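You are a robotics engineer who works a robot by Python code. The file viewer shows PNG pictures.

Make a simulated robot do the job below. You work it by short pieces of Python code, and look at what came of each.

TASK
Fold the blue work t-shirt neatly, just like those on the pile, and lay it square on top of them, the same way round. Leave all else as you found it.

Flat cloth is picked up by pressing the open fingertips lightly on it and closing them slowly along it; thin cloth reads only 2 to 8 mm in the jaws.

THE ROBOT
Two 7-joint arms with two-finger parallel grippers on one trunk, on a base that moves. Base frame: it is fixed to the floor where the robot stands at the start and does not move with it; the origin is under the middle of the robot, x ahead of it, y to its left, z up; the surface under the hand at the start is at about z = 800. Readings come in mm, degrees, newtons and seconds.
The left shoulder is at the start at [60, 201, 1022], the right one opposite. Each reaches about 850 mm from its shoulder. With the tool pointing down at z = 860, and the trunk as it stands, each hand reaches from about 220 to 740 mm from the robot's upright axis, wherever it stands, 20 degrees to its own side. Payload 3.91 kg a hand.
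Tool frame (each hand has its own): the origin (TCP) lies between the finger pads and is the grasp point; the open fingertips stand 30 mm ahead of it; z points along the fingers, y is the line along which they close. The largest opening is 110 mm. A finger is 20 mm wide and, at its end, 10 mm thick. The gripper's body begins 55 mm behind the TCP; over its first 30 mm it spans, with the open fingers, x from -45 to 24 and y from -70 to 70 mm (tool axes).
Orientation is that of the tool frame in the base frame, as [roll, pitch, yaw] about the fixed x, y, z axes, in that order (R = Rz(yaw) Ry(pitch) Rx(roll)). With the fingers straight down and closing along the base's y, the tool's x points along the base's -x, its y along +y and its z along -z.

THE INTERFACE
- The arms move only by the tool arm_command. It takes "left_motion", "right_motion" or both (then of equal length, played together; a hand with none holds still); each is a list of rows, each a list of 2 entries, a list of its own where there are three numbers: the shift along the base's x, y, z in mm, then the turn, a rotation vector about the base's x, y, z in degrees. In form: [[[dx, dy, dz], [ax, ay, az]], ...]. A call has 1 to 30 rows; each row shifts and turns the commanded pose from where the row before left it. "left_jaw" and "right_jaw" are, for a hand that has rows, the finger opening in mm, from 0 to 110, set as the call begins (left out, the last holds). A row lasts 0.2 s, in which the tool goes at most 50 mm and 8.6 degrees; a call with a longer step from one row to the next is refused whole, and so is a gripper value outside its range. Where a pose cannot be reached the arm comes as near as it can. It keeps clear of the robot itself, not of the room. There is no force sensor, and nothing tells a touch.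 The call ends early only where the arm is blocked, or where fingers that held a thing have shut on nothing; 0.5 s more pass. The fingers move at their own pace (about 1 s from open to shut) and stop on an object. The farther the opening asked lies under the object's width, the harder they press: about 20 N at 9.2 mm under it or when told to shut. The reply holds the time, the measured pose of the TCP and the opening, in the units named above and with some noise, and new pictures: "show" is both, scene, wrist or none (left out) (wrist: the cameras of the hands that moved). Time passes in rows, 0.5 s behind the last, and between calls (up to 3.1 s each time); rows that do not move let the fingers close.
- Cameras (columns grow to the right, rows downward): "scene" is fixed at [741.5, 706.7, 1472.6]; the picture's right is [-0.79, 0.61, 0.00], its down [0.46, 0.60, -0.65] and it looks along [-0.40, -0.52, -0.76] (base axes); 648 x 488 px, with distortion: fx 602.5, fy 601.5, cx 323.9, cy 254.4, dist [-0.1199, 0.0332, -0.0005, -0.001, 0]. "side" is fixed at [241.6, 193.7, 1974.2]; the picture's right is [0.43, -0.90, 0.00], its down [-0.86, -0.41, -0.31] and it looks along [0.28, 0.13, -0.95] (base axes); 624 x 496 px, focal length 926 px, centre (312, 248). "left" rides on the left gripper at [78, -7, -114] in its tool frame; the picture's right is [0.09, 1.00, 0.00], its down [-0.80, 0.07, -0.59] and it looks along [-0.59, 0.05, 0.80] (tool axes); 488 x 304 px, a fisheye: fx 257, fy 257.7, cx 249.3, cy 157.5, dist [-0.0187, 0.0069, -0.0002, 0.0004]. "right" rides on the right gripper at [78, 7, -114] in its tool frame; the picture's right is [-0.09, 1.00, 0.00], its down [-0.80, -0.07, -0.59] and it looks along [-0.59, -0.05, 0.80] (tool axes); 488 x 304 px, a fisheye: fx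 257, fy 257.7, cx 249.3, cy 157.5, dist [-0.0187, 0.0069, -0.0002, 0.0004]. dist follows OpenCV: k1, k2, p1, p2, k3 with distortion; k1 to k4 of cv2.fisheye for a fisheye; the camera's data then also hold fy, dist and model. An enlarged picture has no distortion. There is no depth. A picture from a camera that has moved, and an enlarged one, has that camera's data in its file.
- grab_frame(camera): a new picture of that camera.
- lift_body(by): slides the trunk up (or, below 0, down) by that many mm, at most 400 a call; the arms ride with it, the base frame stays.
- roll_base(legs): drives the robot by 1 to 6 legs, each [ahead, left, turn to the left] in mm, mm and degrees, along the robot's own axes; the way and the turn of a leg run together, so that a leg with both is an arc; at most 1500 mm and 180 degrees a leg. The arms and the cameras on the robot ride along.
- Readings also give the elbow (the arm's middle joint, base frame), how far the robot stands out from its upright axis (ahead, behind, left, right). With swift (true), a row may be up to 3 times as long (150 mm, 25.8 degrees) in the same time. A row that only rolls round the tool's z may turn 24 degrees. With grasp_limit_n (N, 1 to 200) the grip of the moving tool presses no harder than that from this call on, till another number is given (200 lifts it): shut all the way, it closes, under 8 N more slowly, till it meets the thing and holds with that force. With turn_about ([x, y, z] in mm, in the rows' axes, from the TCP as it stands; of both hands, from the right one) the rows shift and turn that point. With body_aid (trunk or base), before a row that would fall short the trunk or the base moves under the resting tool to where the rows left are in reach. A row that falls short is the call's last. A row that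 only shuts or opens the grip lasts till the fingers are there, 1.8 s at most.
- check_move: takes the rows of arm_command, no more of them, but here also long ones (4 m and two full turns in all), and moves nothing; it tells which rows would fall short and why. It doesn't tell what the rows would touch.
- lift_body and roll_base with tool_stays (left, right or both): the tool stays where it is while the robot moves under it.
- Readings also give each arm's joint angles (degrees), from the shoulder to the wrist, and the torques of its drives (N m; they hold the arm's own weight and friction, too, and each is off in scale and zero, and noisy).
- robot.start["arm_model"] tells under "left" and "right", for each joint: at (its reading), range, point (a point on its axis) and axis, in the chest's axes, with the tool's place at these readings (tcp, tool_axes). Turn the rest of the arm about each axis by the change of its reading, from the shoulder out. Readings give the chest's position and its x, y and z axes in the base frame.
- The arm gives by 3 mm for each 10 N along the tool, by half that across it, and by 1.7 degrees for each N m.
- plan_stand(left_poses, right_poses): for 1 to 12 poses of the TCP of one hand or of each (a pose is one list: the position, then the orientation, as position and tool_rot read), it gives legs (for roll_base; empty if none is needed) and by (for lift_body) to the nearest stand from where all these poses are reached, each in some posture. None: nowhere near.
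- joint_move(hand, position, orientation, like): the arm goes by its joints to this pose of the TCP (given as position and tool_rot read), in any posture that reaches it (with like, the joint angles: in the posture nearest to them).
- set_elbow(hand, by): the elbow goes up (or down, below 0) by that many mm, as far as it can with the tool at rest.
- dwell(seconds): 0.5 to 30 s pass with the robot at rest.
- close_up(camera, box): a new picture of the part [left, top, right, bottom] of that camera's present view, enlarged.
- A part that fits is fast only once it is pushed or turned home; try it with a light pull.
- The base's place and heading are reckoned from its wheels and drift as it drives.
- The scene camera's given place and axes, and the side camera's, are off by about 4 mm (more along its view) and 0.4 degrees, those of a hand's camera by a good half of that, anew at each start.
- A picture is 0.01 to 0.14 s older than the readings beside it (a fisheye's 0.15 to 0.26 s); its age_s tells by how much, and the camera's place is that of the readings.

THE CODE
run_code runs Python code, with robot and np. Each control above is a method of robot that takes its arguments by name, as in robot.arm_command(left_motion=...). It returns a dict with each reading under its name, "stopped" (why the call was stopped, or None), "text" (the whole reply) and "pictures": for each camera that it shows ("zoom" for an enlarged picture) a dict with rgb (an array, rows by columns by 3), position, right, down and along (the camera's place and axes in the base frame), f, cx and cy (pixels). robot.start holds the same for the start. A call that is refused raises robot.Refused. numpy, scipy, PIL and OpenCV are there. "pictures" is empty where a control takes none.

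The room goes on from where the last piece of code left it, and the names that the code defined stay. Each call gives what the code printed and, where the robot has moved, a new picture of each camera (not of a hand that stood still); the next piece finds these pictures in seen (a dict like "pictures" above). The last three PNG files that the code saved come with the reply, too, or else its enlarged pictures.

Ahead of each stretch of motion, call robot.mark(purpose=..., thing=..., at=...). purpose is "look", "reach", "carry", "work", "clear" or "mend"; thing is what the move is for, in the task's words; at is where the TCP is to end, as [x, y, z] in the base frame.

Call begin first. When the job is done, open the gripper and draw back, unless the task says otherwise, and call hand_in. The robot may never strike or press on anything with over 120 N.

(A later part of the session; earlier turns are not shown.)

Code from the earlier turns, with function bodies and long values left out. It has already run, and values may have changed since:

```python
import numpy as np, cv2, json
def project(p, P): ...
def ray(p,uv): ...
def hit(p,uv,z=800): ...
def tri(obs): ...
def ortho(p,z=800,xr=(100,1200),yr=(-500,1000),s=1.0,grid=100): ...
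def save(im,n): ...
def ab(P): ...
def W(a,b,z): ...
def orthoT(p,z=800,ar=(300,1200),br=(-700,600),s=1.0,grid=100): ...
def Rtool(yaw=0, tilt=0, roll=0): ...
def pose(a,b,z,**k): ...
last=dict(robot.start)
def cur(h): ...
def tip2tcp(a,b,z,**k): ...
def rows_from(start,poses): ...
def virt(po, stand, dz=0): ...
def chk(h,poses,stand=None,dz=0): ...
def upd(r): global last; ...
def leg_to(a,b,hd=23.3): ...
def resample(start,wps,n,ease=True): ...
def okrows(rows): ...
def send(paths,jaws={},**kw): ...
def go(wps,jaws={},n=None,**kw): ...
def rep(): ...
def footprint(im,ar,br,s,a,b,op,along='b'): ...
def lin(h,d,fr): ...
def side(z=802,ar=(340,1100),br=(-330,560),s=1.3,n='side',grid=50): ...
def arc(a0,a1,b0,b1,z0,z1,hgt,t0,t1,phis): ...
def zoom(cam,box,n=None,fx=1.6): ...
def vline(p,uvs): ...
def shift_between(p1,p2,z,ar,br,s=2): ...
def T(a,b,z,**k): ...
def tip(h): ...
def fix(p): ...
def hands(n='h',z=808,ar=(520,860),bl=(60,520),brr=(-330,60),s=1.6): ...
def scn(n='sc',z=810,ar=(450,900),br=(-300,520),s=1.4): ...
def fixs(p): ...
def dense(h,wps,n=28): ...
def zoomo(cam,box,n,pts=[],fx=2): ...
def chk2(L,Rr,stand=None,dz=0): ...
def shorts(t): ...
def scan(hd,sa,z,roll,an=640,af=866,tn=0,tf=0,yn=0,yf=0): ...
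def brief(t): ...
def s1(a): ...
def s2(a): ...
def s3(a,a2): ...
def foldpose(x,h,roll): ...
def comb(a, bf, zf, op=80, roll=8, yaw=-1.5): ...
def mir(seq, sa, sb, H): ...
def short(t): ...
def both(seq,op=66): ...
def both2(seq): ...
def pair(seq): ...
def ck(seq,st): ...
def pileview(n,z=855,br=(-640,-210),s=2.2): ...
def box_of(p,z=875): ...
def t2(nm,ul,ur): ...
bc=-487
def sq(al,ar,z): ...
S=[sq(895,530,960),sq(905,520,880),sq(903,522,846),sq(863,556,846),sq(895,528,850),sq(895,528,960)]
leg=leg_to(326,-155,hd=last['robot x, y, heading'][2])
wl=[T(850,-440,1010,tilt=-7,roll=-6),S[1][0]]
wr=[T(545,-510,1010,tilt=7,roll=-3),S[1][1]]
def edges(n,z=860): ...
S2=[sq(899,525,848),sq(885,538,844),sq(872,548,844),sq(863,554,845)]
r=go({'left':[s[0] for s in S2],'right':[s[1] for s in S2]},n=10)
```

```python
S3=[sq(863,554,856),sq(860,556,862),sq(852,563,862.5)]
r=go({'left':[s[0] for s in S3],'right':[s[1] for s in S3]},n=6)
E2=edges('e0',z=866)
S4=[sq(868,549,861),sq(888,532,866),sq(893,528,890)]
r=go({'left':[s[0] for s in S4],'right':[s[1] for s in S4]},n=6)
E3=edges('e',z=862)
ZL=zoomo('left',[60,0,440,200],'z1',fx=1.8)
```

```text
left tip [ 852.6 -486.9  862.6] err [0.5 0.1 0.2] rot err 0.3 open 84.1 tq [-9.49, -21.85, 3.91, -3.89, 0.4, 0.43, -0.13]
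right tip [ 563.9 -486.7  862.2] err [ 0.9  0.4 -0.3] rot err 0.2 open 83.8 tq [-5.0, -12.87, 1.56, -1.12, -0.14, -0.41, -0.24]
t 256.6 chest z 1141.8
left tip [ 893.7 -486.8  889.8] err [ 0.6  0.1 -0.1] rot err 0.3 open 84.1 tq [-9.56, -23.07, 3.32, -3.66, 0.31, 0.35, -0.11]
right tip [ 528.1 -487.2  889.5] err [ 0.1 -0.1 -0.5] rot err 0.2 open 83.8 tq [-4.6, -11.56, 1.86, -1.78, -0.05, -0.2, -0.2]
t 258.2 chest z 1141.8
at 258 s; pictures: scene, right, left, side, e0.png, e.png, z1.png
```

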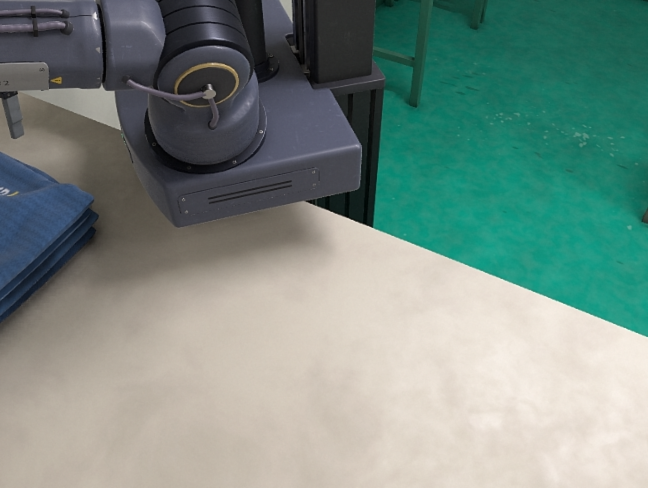

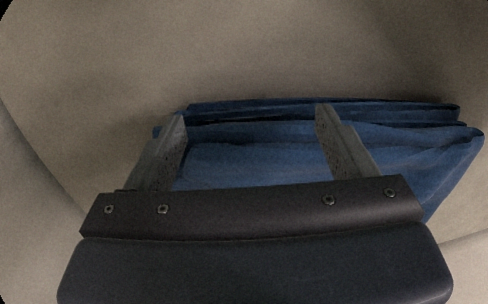

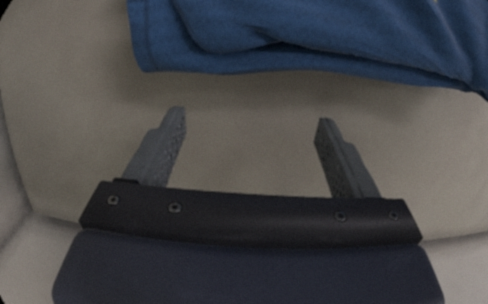

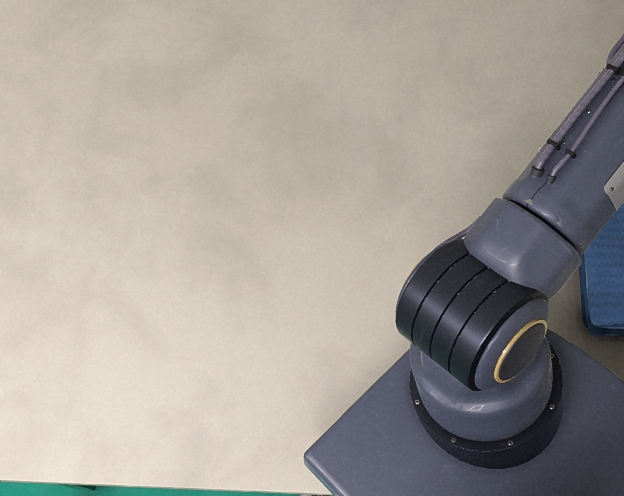

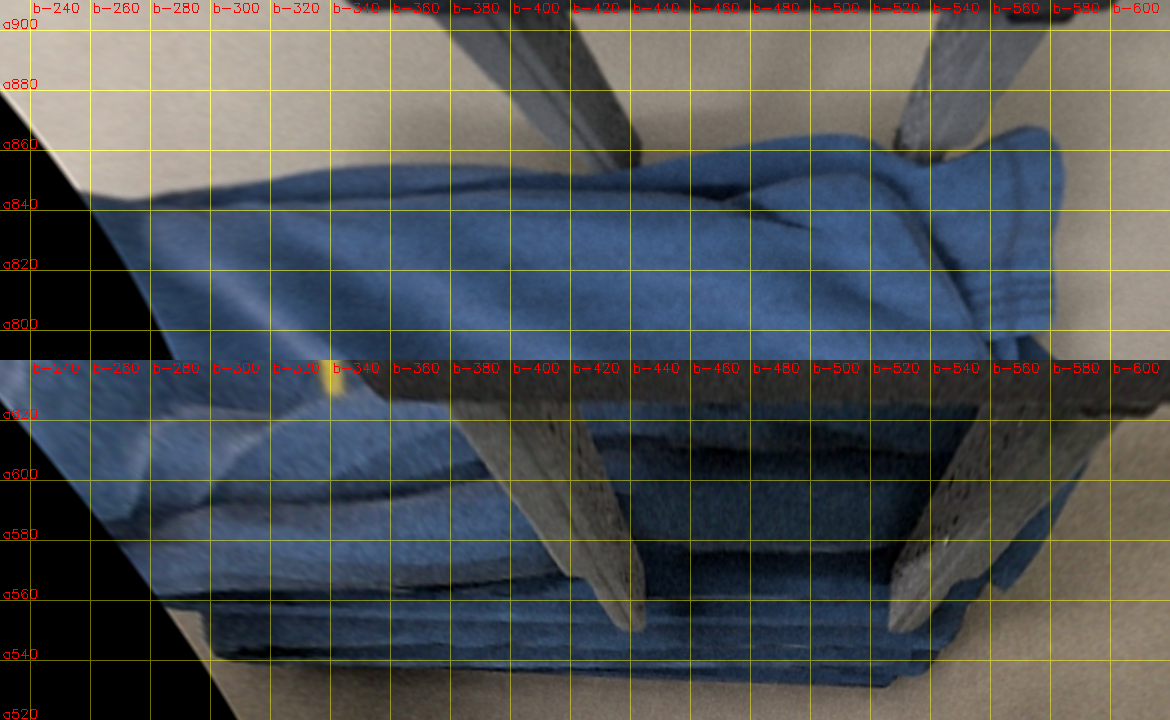

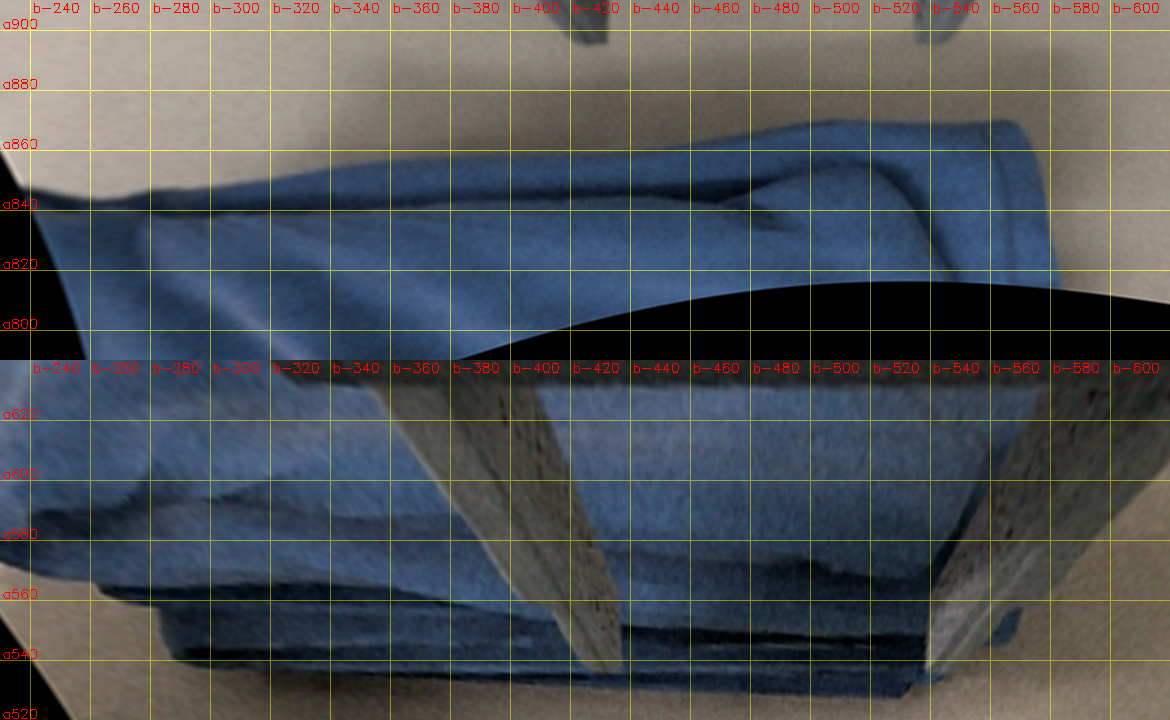

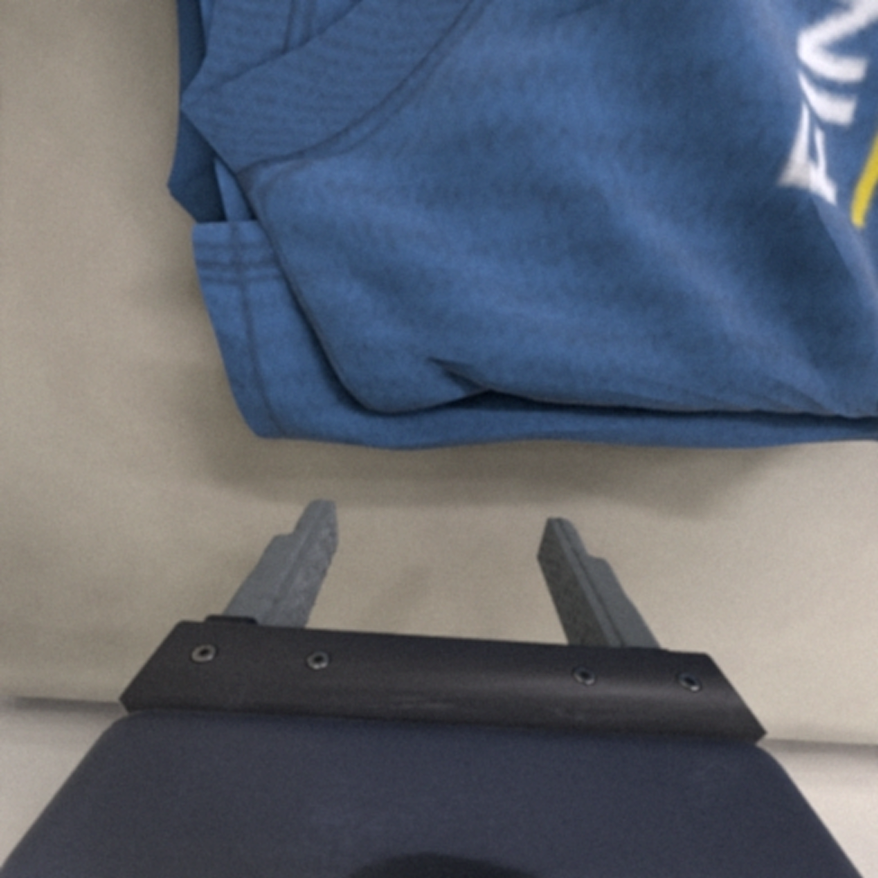

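```python
def pf(a,bf,zf,op=50,roll=-6):
    # pose for which the middle of the +b fingertip is at (a,bf,zf)
    h=op/2+5
    return T(a,bf-h*np.cos(np.radians(roll)),zf-h*np.sin(np.radians(roll)),roll=roll)
robot.mark(purpose="mend",thing="far side flap of the blue t-shirt",at=[float(x) for x in pf(806,-564,858)[0]])
wl=[T(870,-540,905,tilt=-5,roll=-3),pf(834,-562,878)]
print(brief(chk2(dense('left',wl,6)+[pf(834,-562,854),pf(804,-564,854)],[cur('right')]*8)))
r=go({'left':wl},jaws={'left':50},n=6)
l=fix(robot.grab_frame(camera='left')['pictures']['left'])
ZL=zoomo('left',[170,0,400,170],'z1',fx=2,pts=[(834,-562,860),(806,-564,860)])
save(np.clip(orthoT(ZL,860,(760,890),(-610,-470),6,10).astype(float)*1.4,0,255).astype(np.uint8),'e')
```

```text
every row is in reach
left tip [ 833.6 -591.5  881. ] err [-0.5  0.3 -0.2] rot err 0.2 open 50.2 tq [-9.66, -23.48, 2.59, -3.59, 0.09, -0.13, -0.09]
right tip [ 527.9 -487.4  890. ] err [-0.1 -0.3 -0. ] rot err 0.2 open 83.8 tq [-4.29, -11.18, 1.41, -1.06, -0.07, -0.29, -0.23]
t 259.8 chest z 1141.8
at 260 s; pictures: scene, left, side, z1.png, e.png
```

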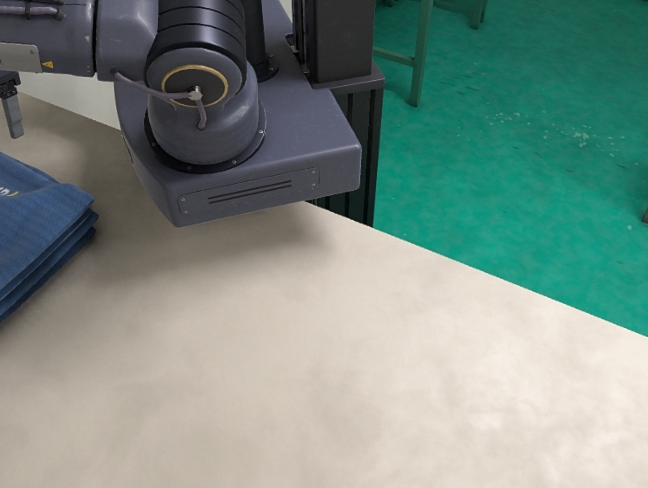

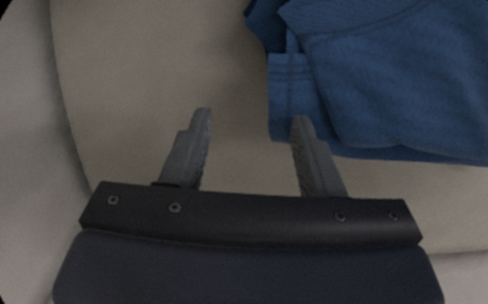

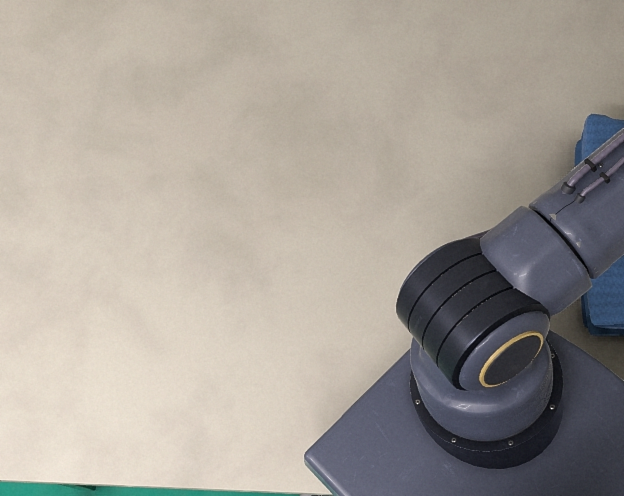

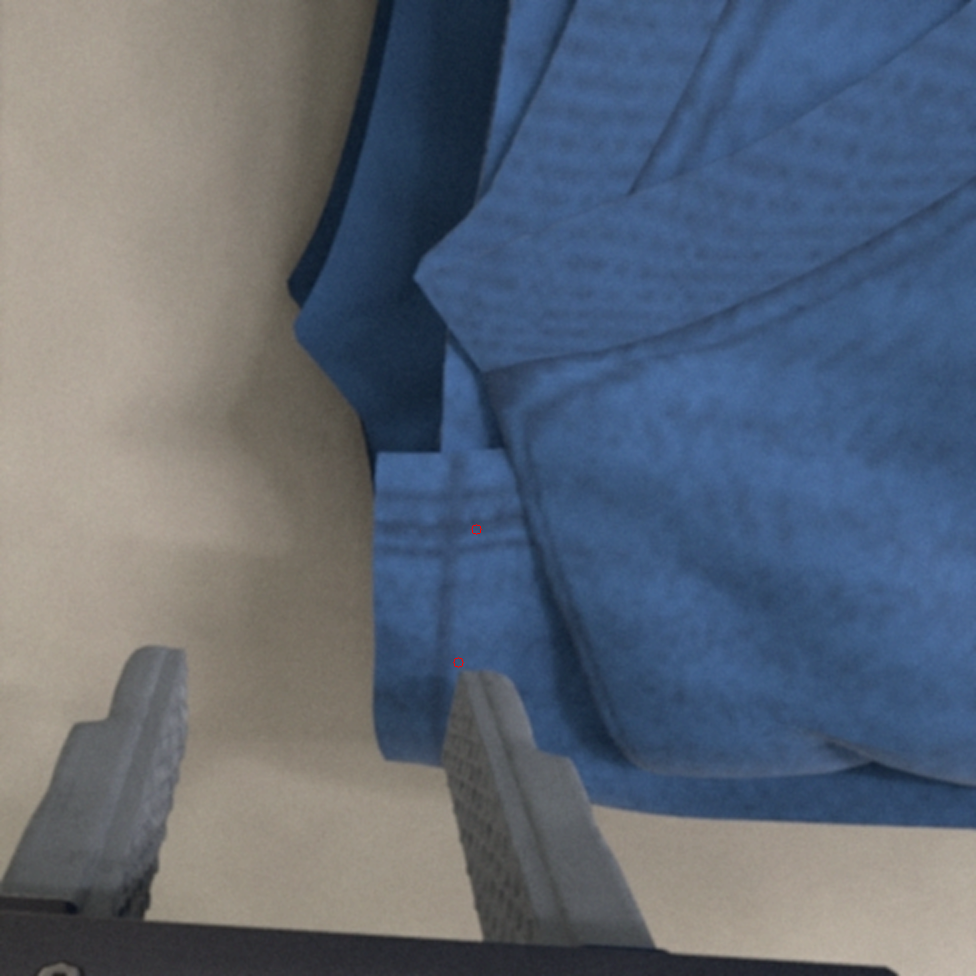

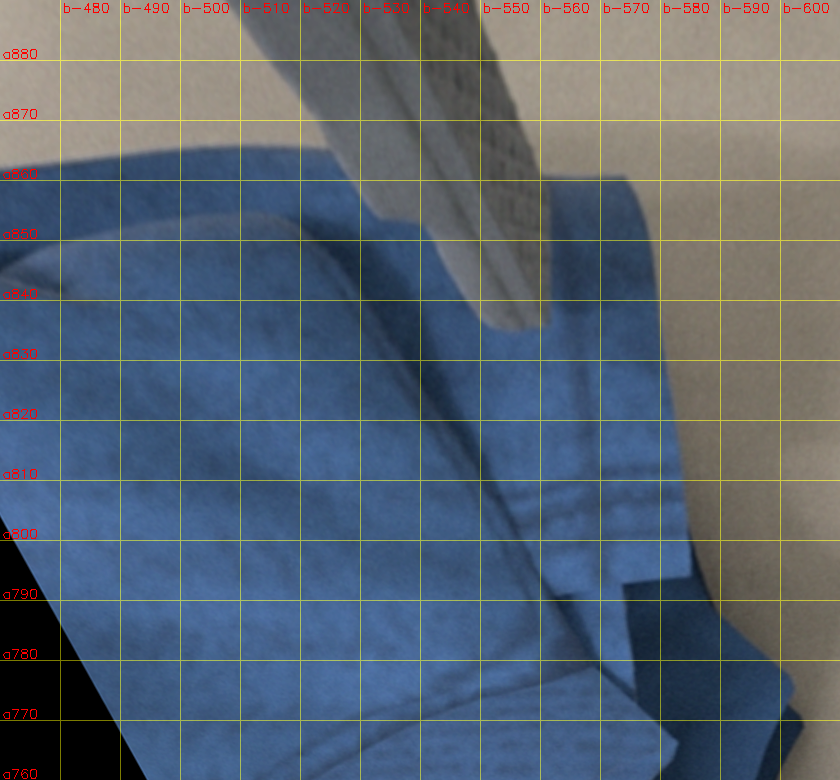

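```python
r=send({'left':[pf(836,-562,866),pf(836,-562,858),pf(836,-562,853)]})
ZL=zoomo('left',[170,0,400,170],'z1',fx=1.6)
```

```text
left tip [ 837.9 -592.6  862.2] err [ 1.7 -0.8  6. ] rot err 0.3 open 49.6 tq [-6.39, -14.42, 1.55, -1.21, 0.28, 0.53, 0.07]
right tip [ 528.1 -487.4  889.8] err [ 0.1 -0.3 -0.2] rot err 0.2 open 83.8 tq [-4.56, -11.18, 1.57, -0.95, -0.1, -0.2, -0.17]
t 260.7 chest z 1142.0
at 261 s; pictures: scene, left, side, z1.png
```

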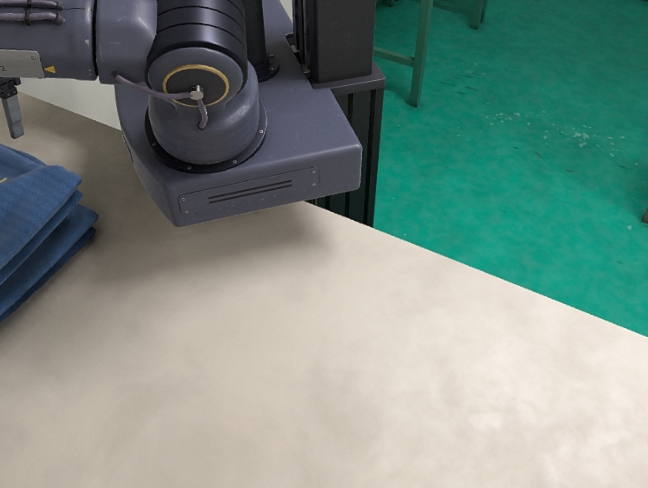

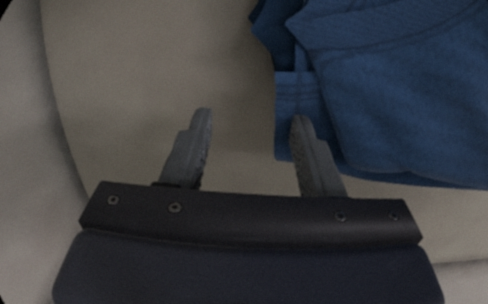

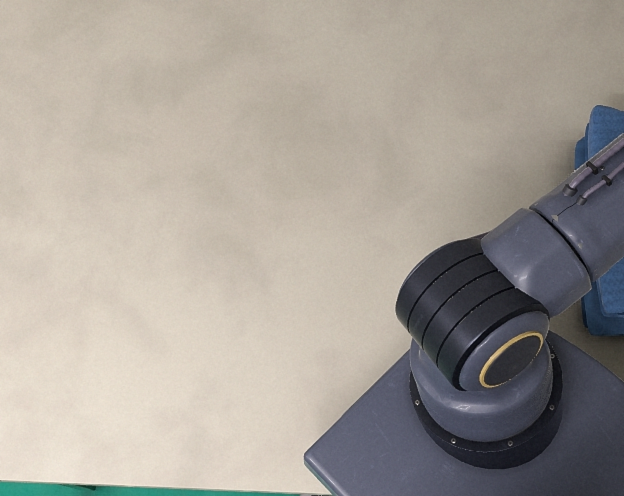

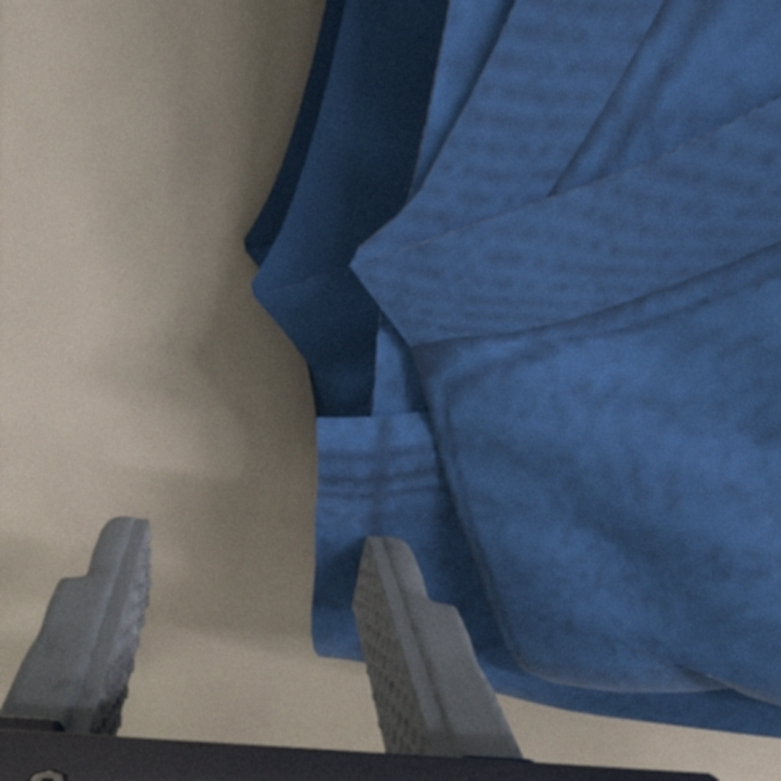

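```python
zs=[855,857,858.5,859.5,860.5,861.5,862.5,864,866,870,880]
r=send({'left':[pf(836,-562,z) for z in zs]})
ZS=zoomo('scene',[0,150,130,330],'z2',fx=2)
ZL=zoomo('left',[170,0,400,170],'z1',fx=2,pts=[(834,-562,860),(806,-564,860)])
save(np.clip(orthoT(ZL,860,(760,890),(-610,-470),6,10).astype(float)*1.4,0,255).astype(np.uint8),'e')
```

```text
left tip [ 835.7 -591.6  883.3] err [-0.4  0.3  0.1] rot err 0.2 open 50.2 tq [-9.83, -22.53, 2.96, -4.11, 0.17, 0.13, -0.14]
right tip [ 528.1 -487.3  890.2] err [ 0.  -0.2  0.2] rot err 0.2 open 83.8 tq [-4.09, -10.08, 1.57, -1.32, -0.13, -0.38, -0.2]
t 263.8 chest z 1141.8
at 264 s; pictures: scene, left, side, z2.png, z1.png, e.png
```

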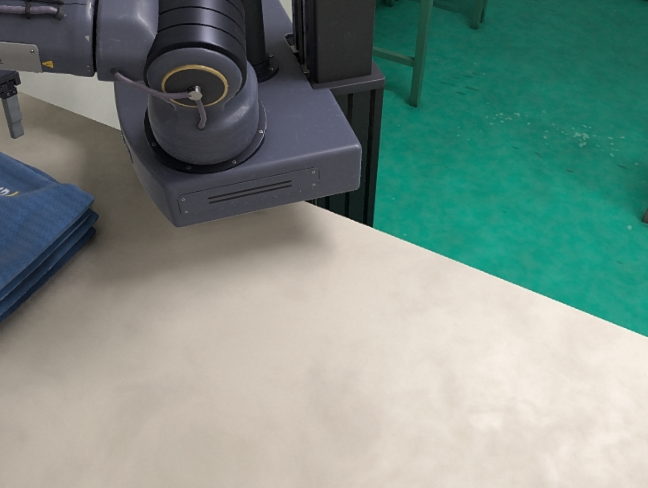

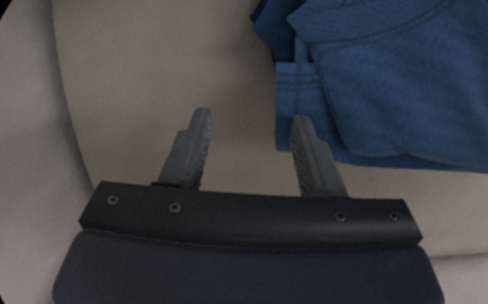

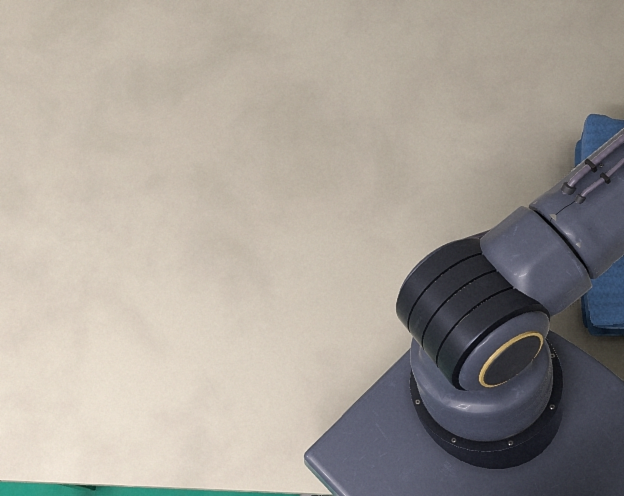

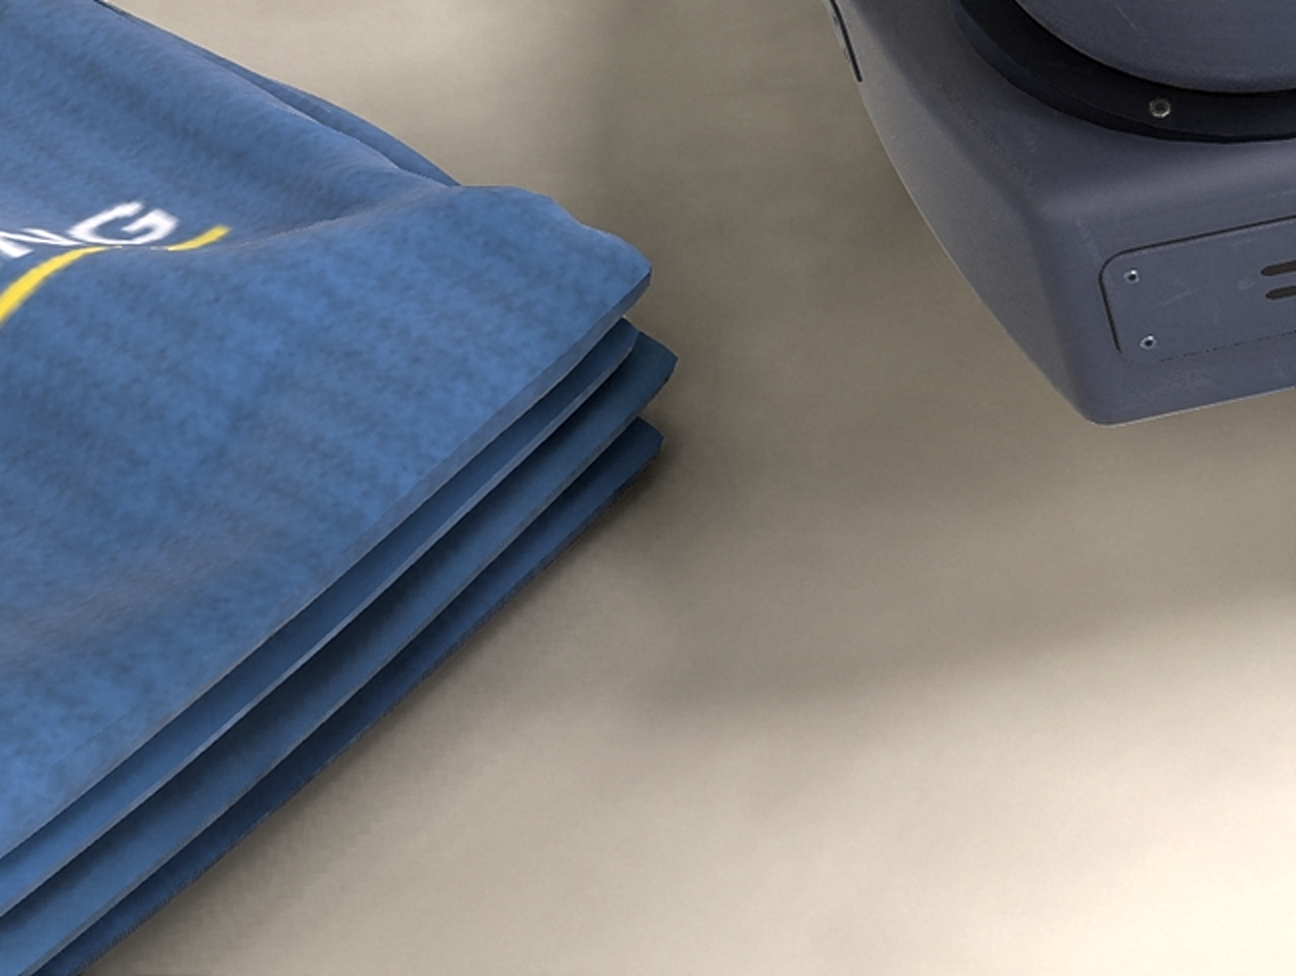

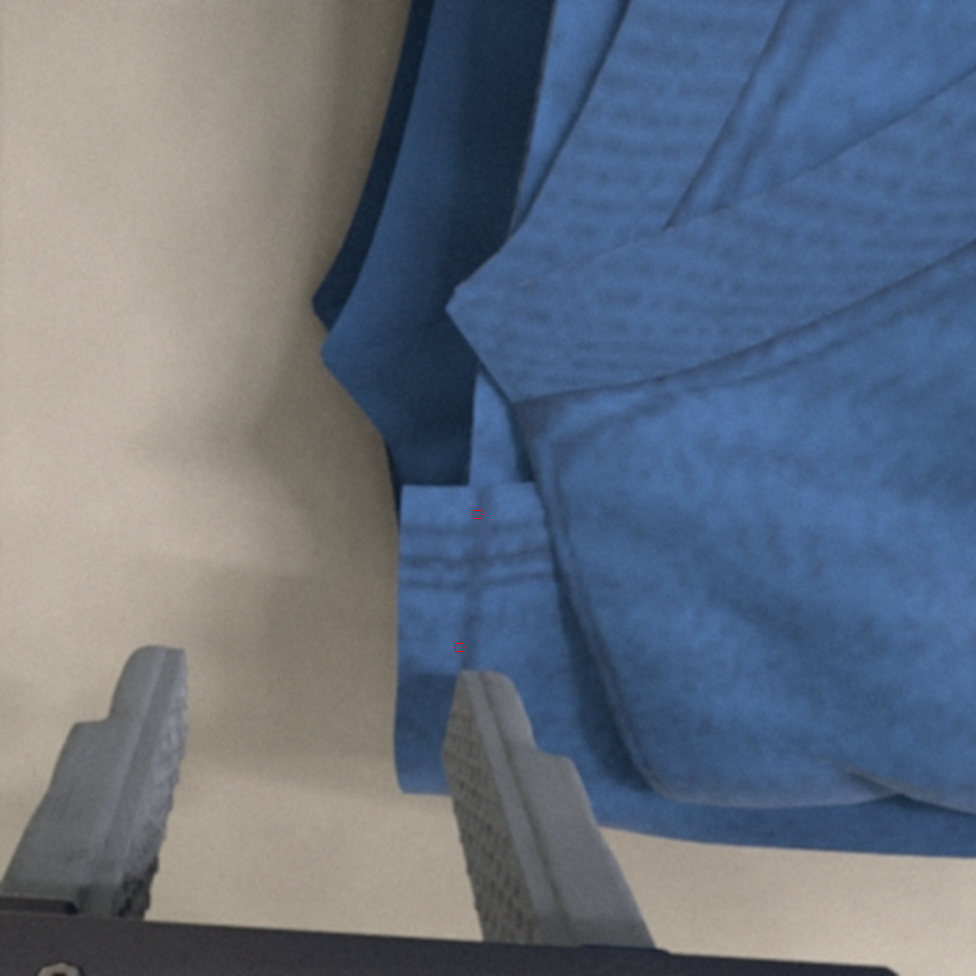

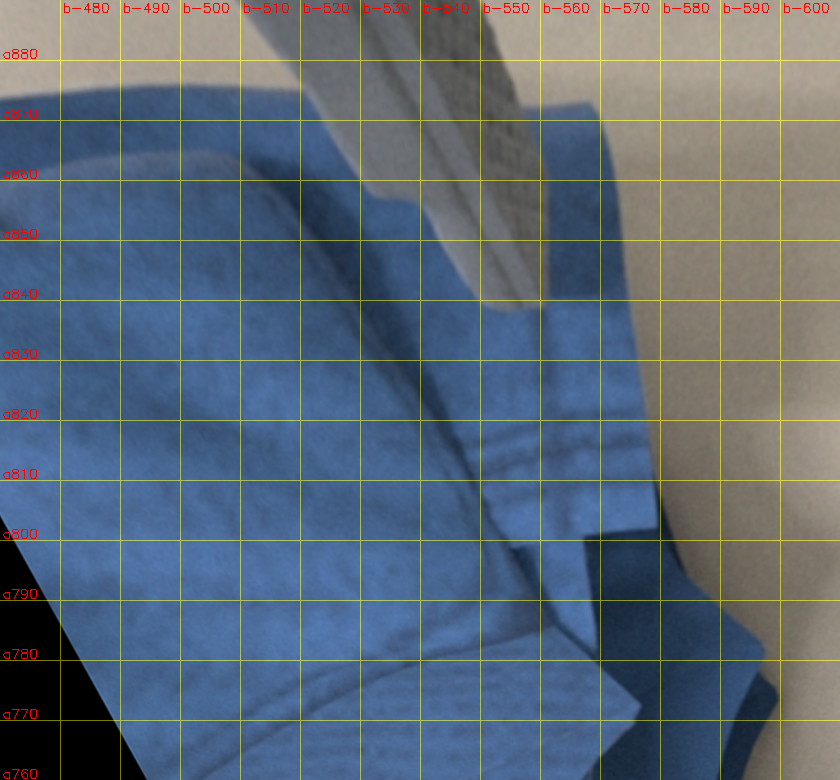

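```python
r=send({'left':[pf(836,-559,z) for z in (871,866,863.5,862.5)]})
ZS=zoomo('scene',[0,150,130,330],'z2',fx=1.2)
ZL=zoomo('left',[170,0,400,170],'z1',fx=1.6)
```

```text
left tip [ 836.9 -588.8  867.5] err [ 0.8 -0.   1.8] rot err 0.2 open 50.2 tq [-7.9, -20.0, 2.41, -3.02, 0.1, -0.06, -0.13]
right tip [ 528.  -487.   889.8] err [-0.1  0.1 -0.2] rot err 0.2 open 83.8 tq [-3.7, -10.76, 1.66, -1.54, -0.07, -0.26, -0.19]
t 264.9 chest z 1141.9
at 265 s; pictures: scene, left, side, z2.png, z1.png
```

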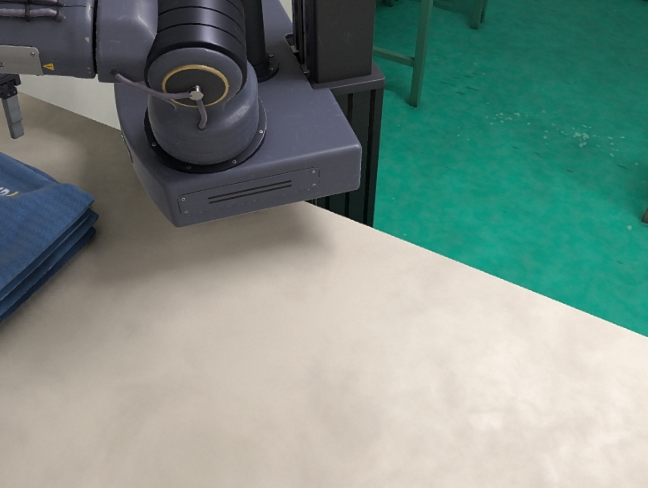

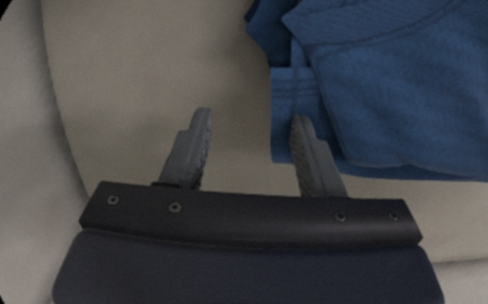

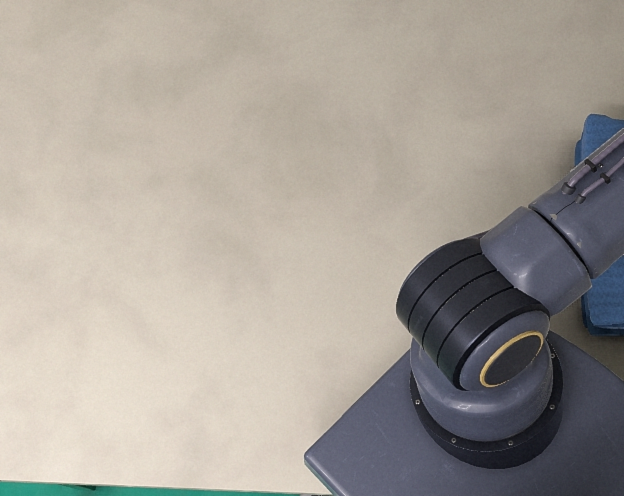

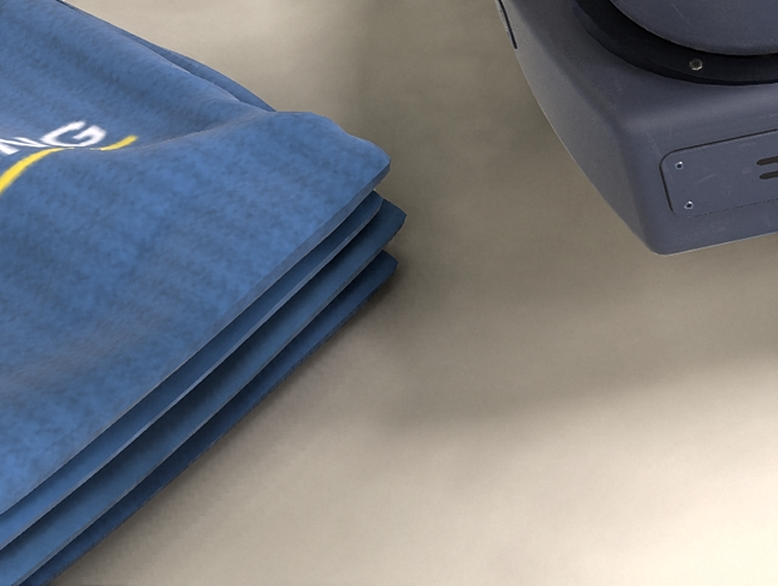

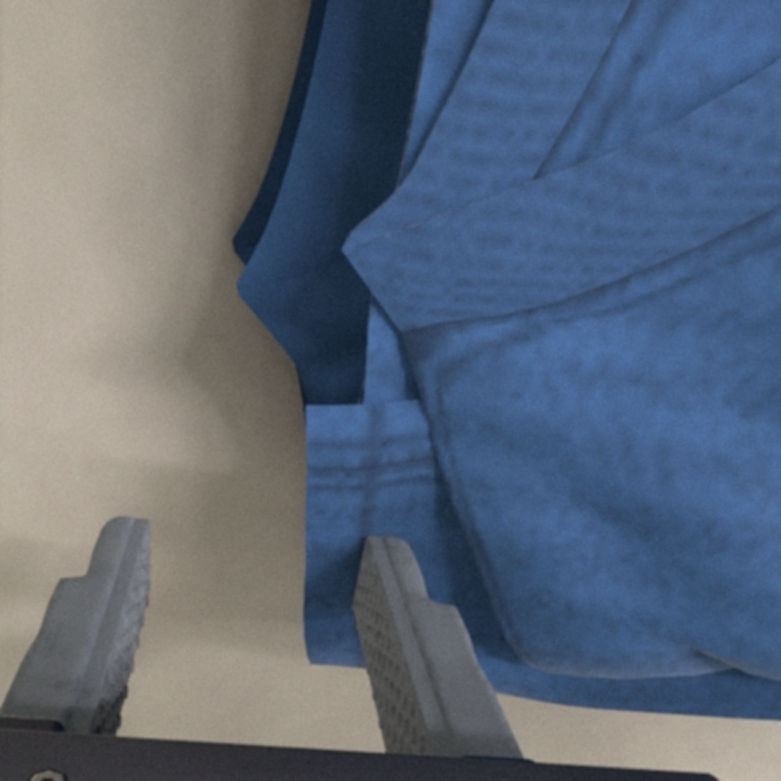

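```python
seq=[pf(836,-559,863.6)]+[pf(836-28*f,-559-3*f,863.7) for f in (0.15,0.32,0.5,0.68,0.85,1,1)]
r=send({'left':seq})
ZL=zoomo('left',[170,0,400,170],'z0',fx=1.6)
r=send({'left':[pf(808,-562,z) for z in (866,872,885,900,900)]})
ZS=zoomo('scene',[0,150,130,330],'z2',fx=1.2)
l=fix(robot.grab_frame(camera='left')['pictures']['left'])
ZL=zoomo('left',[200,0,470,200],'z1',fx=2)
```

```text
left tip [ 808.6 -591.   868. ] err [0.5 0.8 1.1] rot err 0.3 open 50.2 tq [-10.65, -20.68, 3.41, -2.94, 0.62, 0.02, 0.04]
right tip [ 528.1 -487.1  889.7] err [ 0.1 -0.  -0.3] rot err 0.2 open 83.8 tq [-4.51, -11.1, 1.54, -1.24, -0.1, -0.19, -0.15]
t 266.6 chest z 1142.2
left tip [ 808.3 -591.9  903.3] err [0.3 0.  0.1] rot err 0.1 open 50.2 tq [-9.57, -22.47, 3.5, -3.72, 0.22, 0.01, 0.0]
right tip [ 528.2 -487.2  889.7] err [ 0.2 -0.1 -0.3] rot err 0.2 open 83.8 tq [-4.33, -10.8, 1.54, -0.98, -0.16, -0.29, -0.22]
t 268.0 chest z 1142.1
at 268 s; pictures: scene, left, side, z0.png, z2.png, z1.png
```

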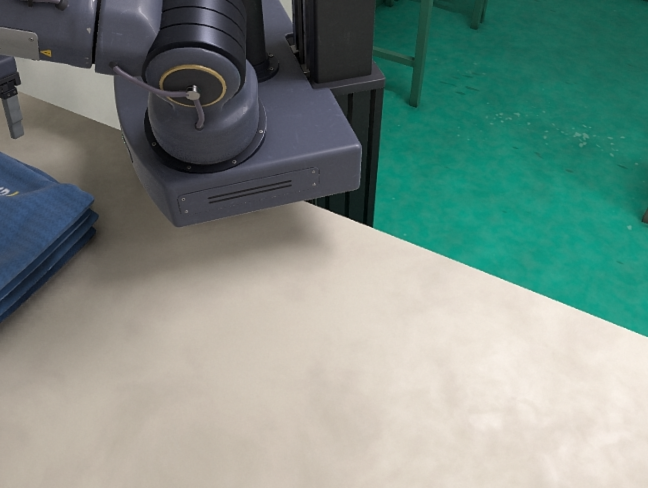

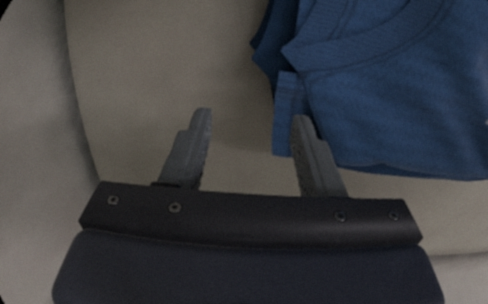

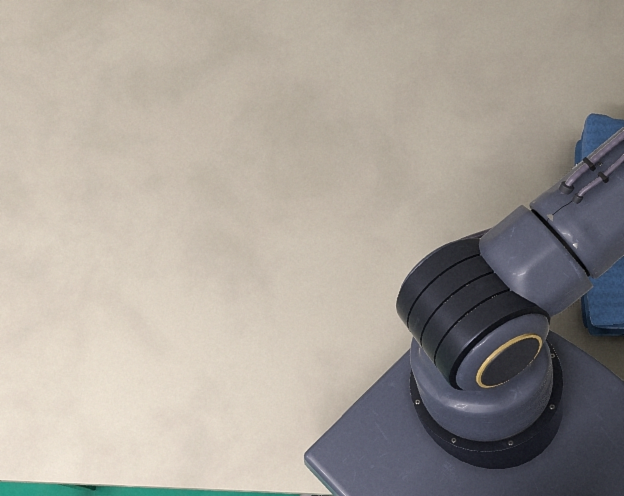

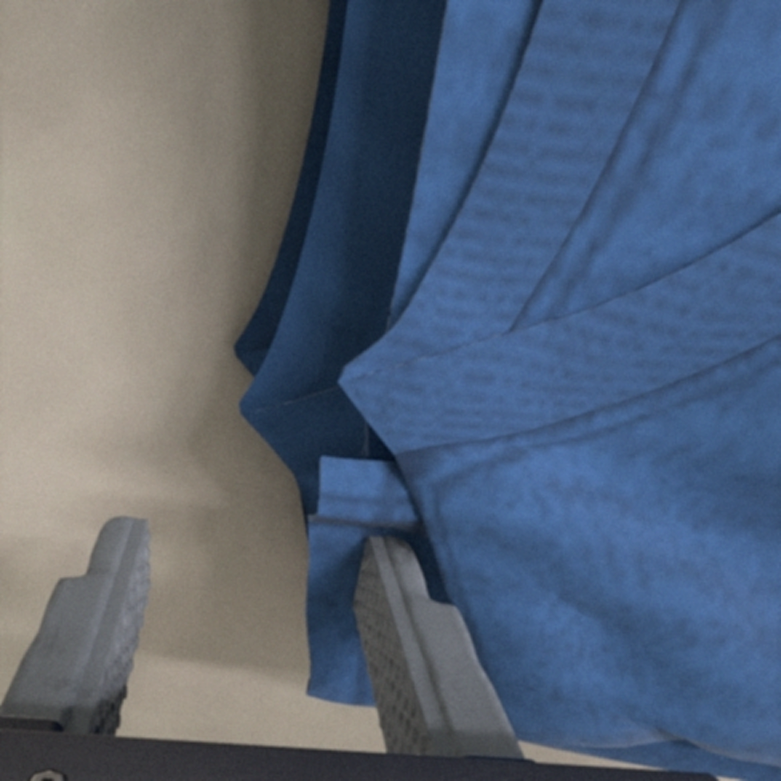

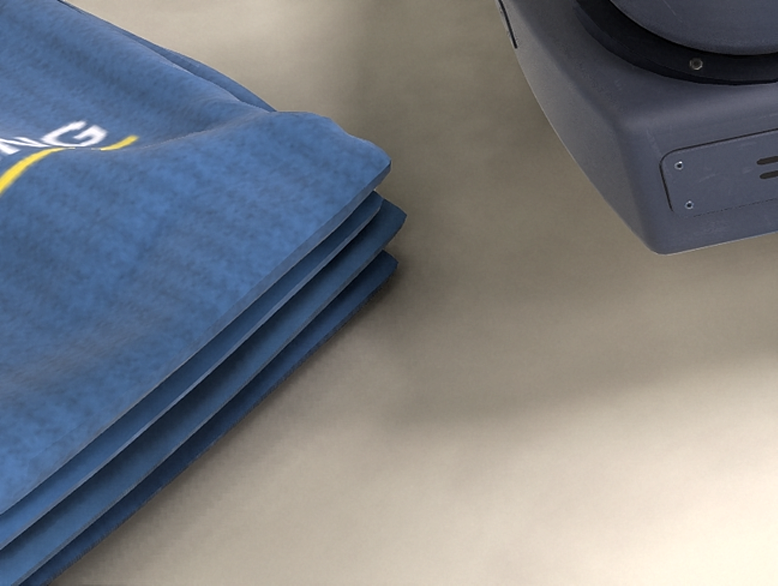

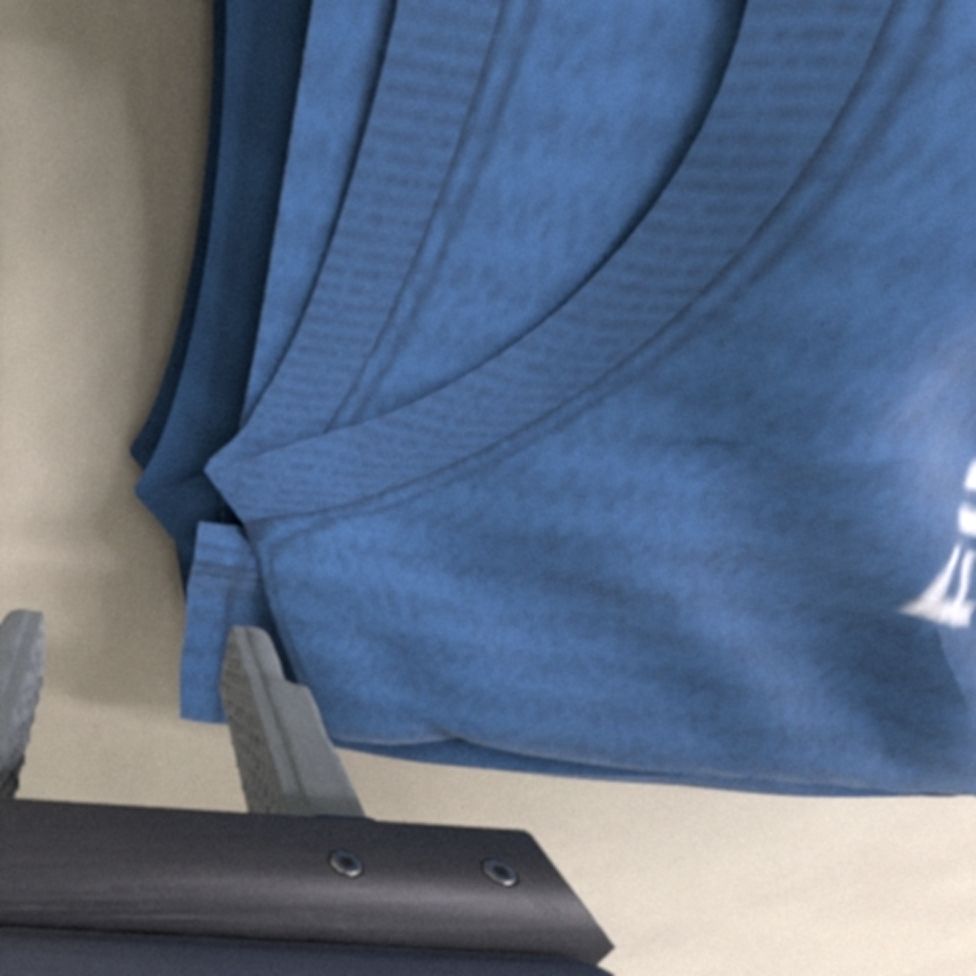

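```python
robot.mark(purpose="clear",thing="folded blue t-shirt on the pile",at=[float(x) for x in T(880,-430,1130)[0]])
wl=[T(835,-540,1000,roll=-4),T(885,-440,1130,roll=0)]
wr=[T(545,-470,1000,tilt=5),T(625,-420,1140,roll=0)]
print(brief(chk2(dense('left',wl,10),dense('right',wr,10))))
r=go({'left':wl,'right':wr},jaws={'left':105,'right':105},n=9)
robot.dwell(seconds=0.5)
l=fix(robot.grab_frame(camera='left')['pictures']['left']); rr=fix(robot.grab_frame(camera='right')['pictures']['right'])
FL_=zoomo('left',box_of(l),'z1',fx=2); FR_=zoomo('right',box_of(rr),'z3',fx=2)
im=np.vstack([orthoT(FL_,866,(760,890),(-640,-210),2.4,20),orthoT(FR_,866,(530,890),(-640,-210),2.4,20)])
save(np.clip(im.astype(float)*1.3,0,255).astype(np.uint8),'h')
```

```text
every row is in reach
left tip [ 884.5 -440.  1129.3] err [-0.5  0.1 -0.7] rot err 0.3 open 104.7 tq [-9.1, -18.6, 3.34, -3.99, 0.12, 0.03, -0.01]
right tip [ 626.  -419.8 1139.7] err [ 0.9  0.2 -0.3] rot err 0.3 open 105.0 tq [-3.6, -11.05, 1.86, -5.03, -0.18, -0.17, -0.25]
t 270.9 chest z 1141.7
at 271 s; pictures: scene, right, left, side, z1.png, z3.png, h.png
```

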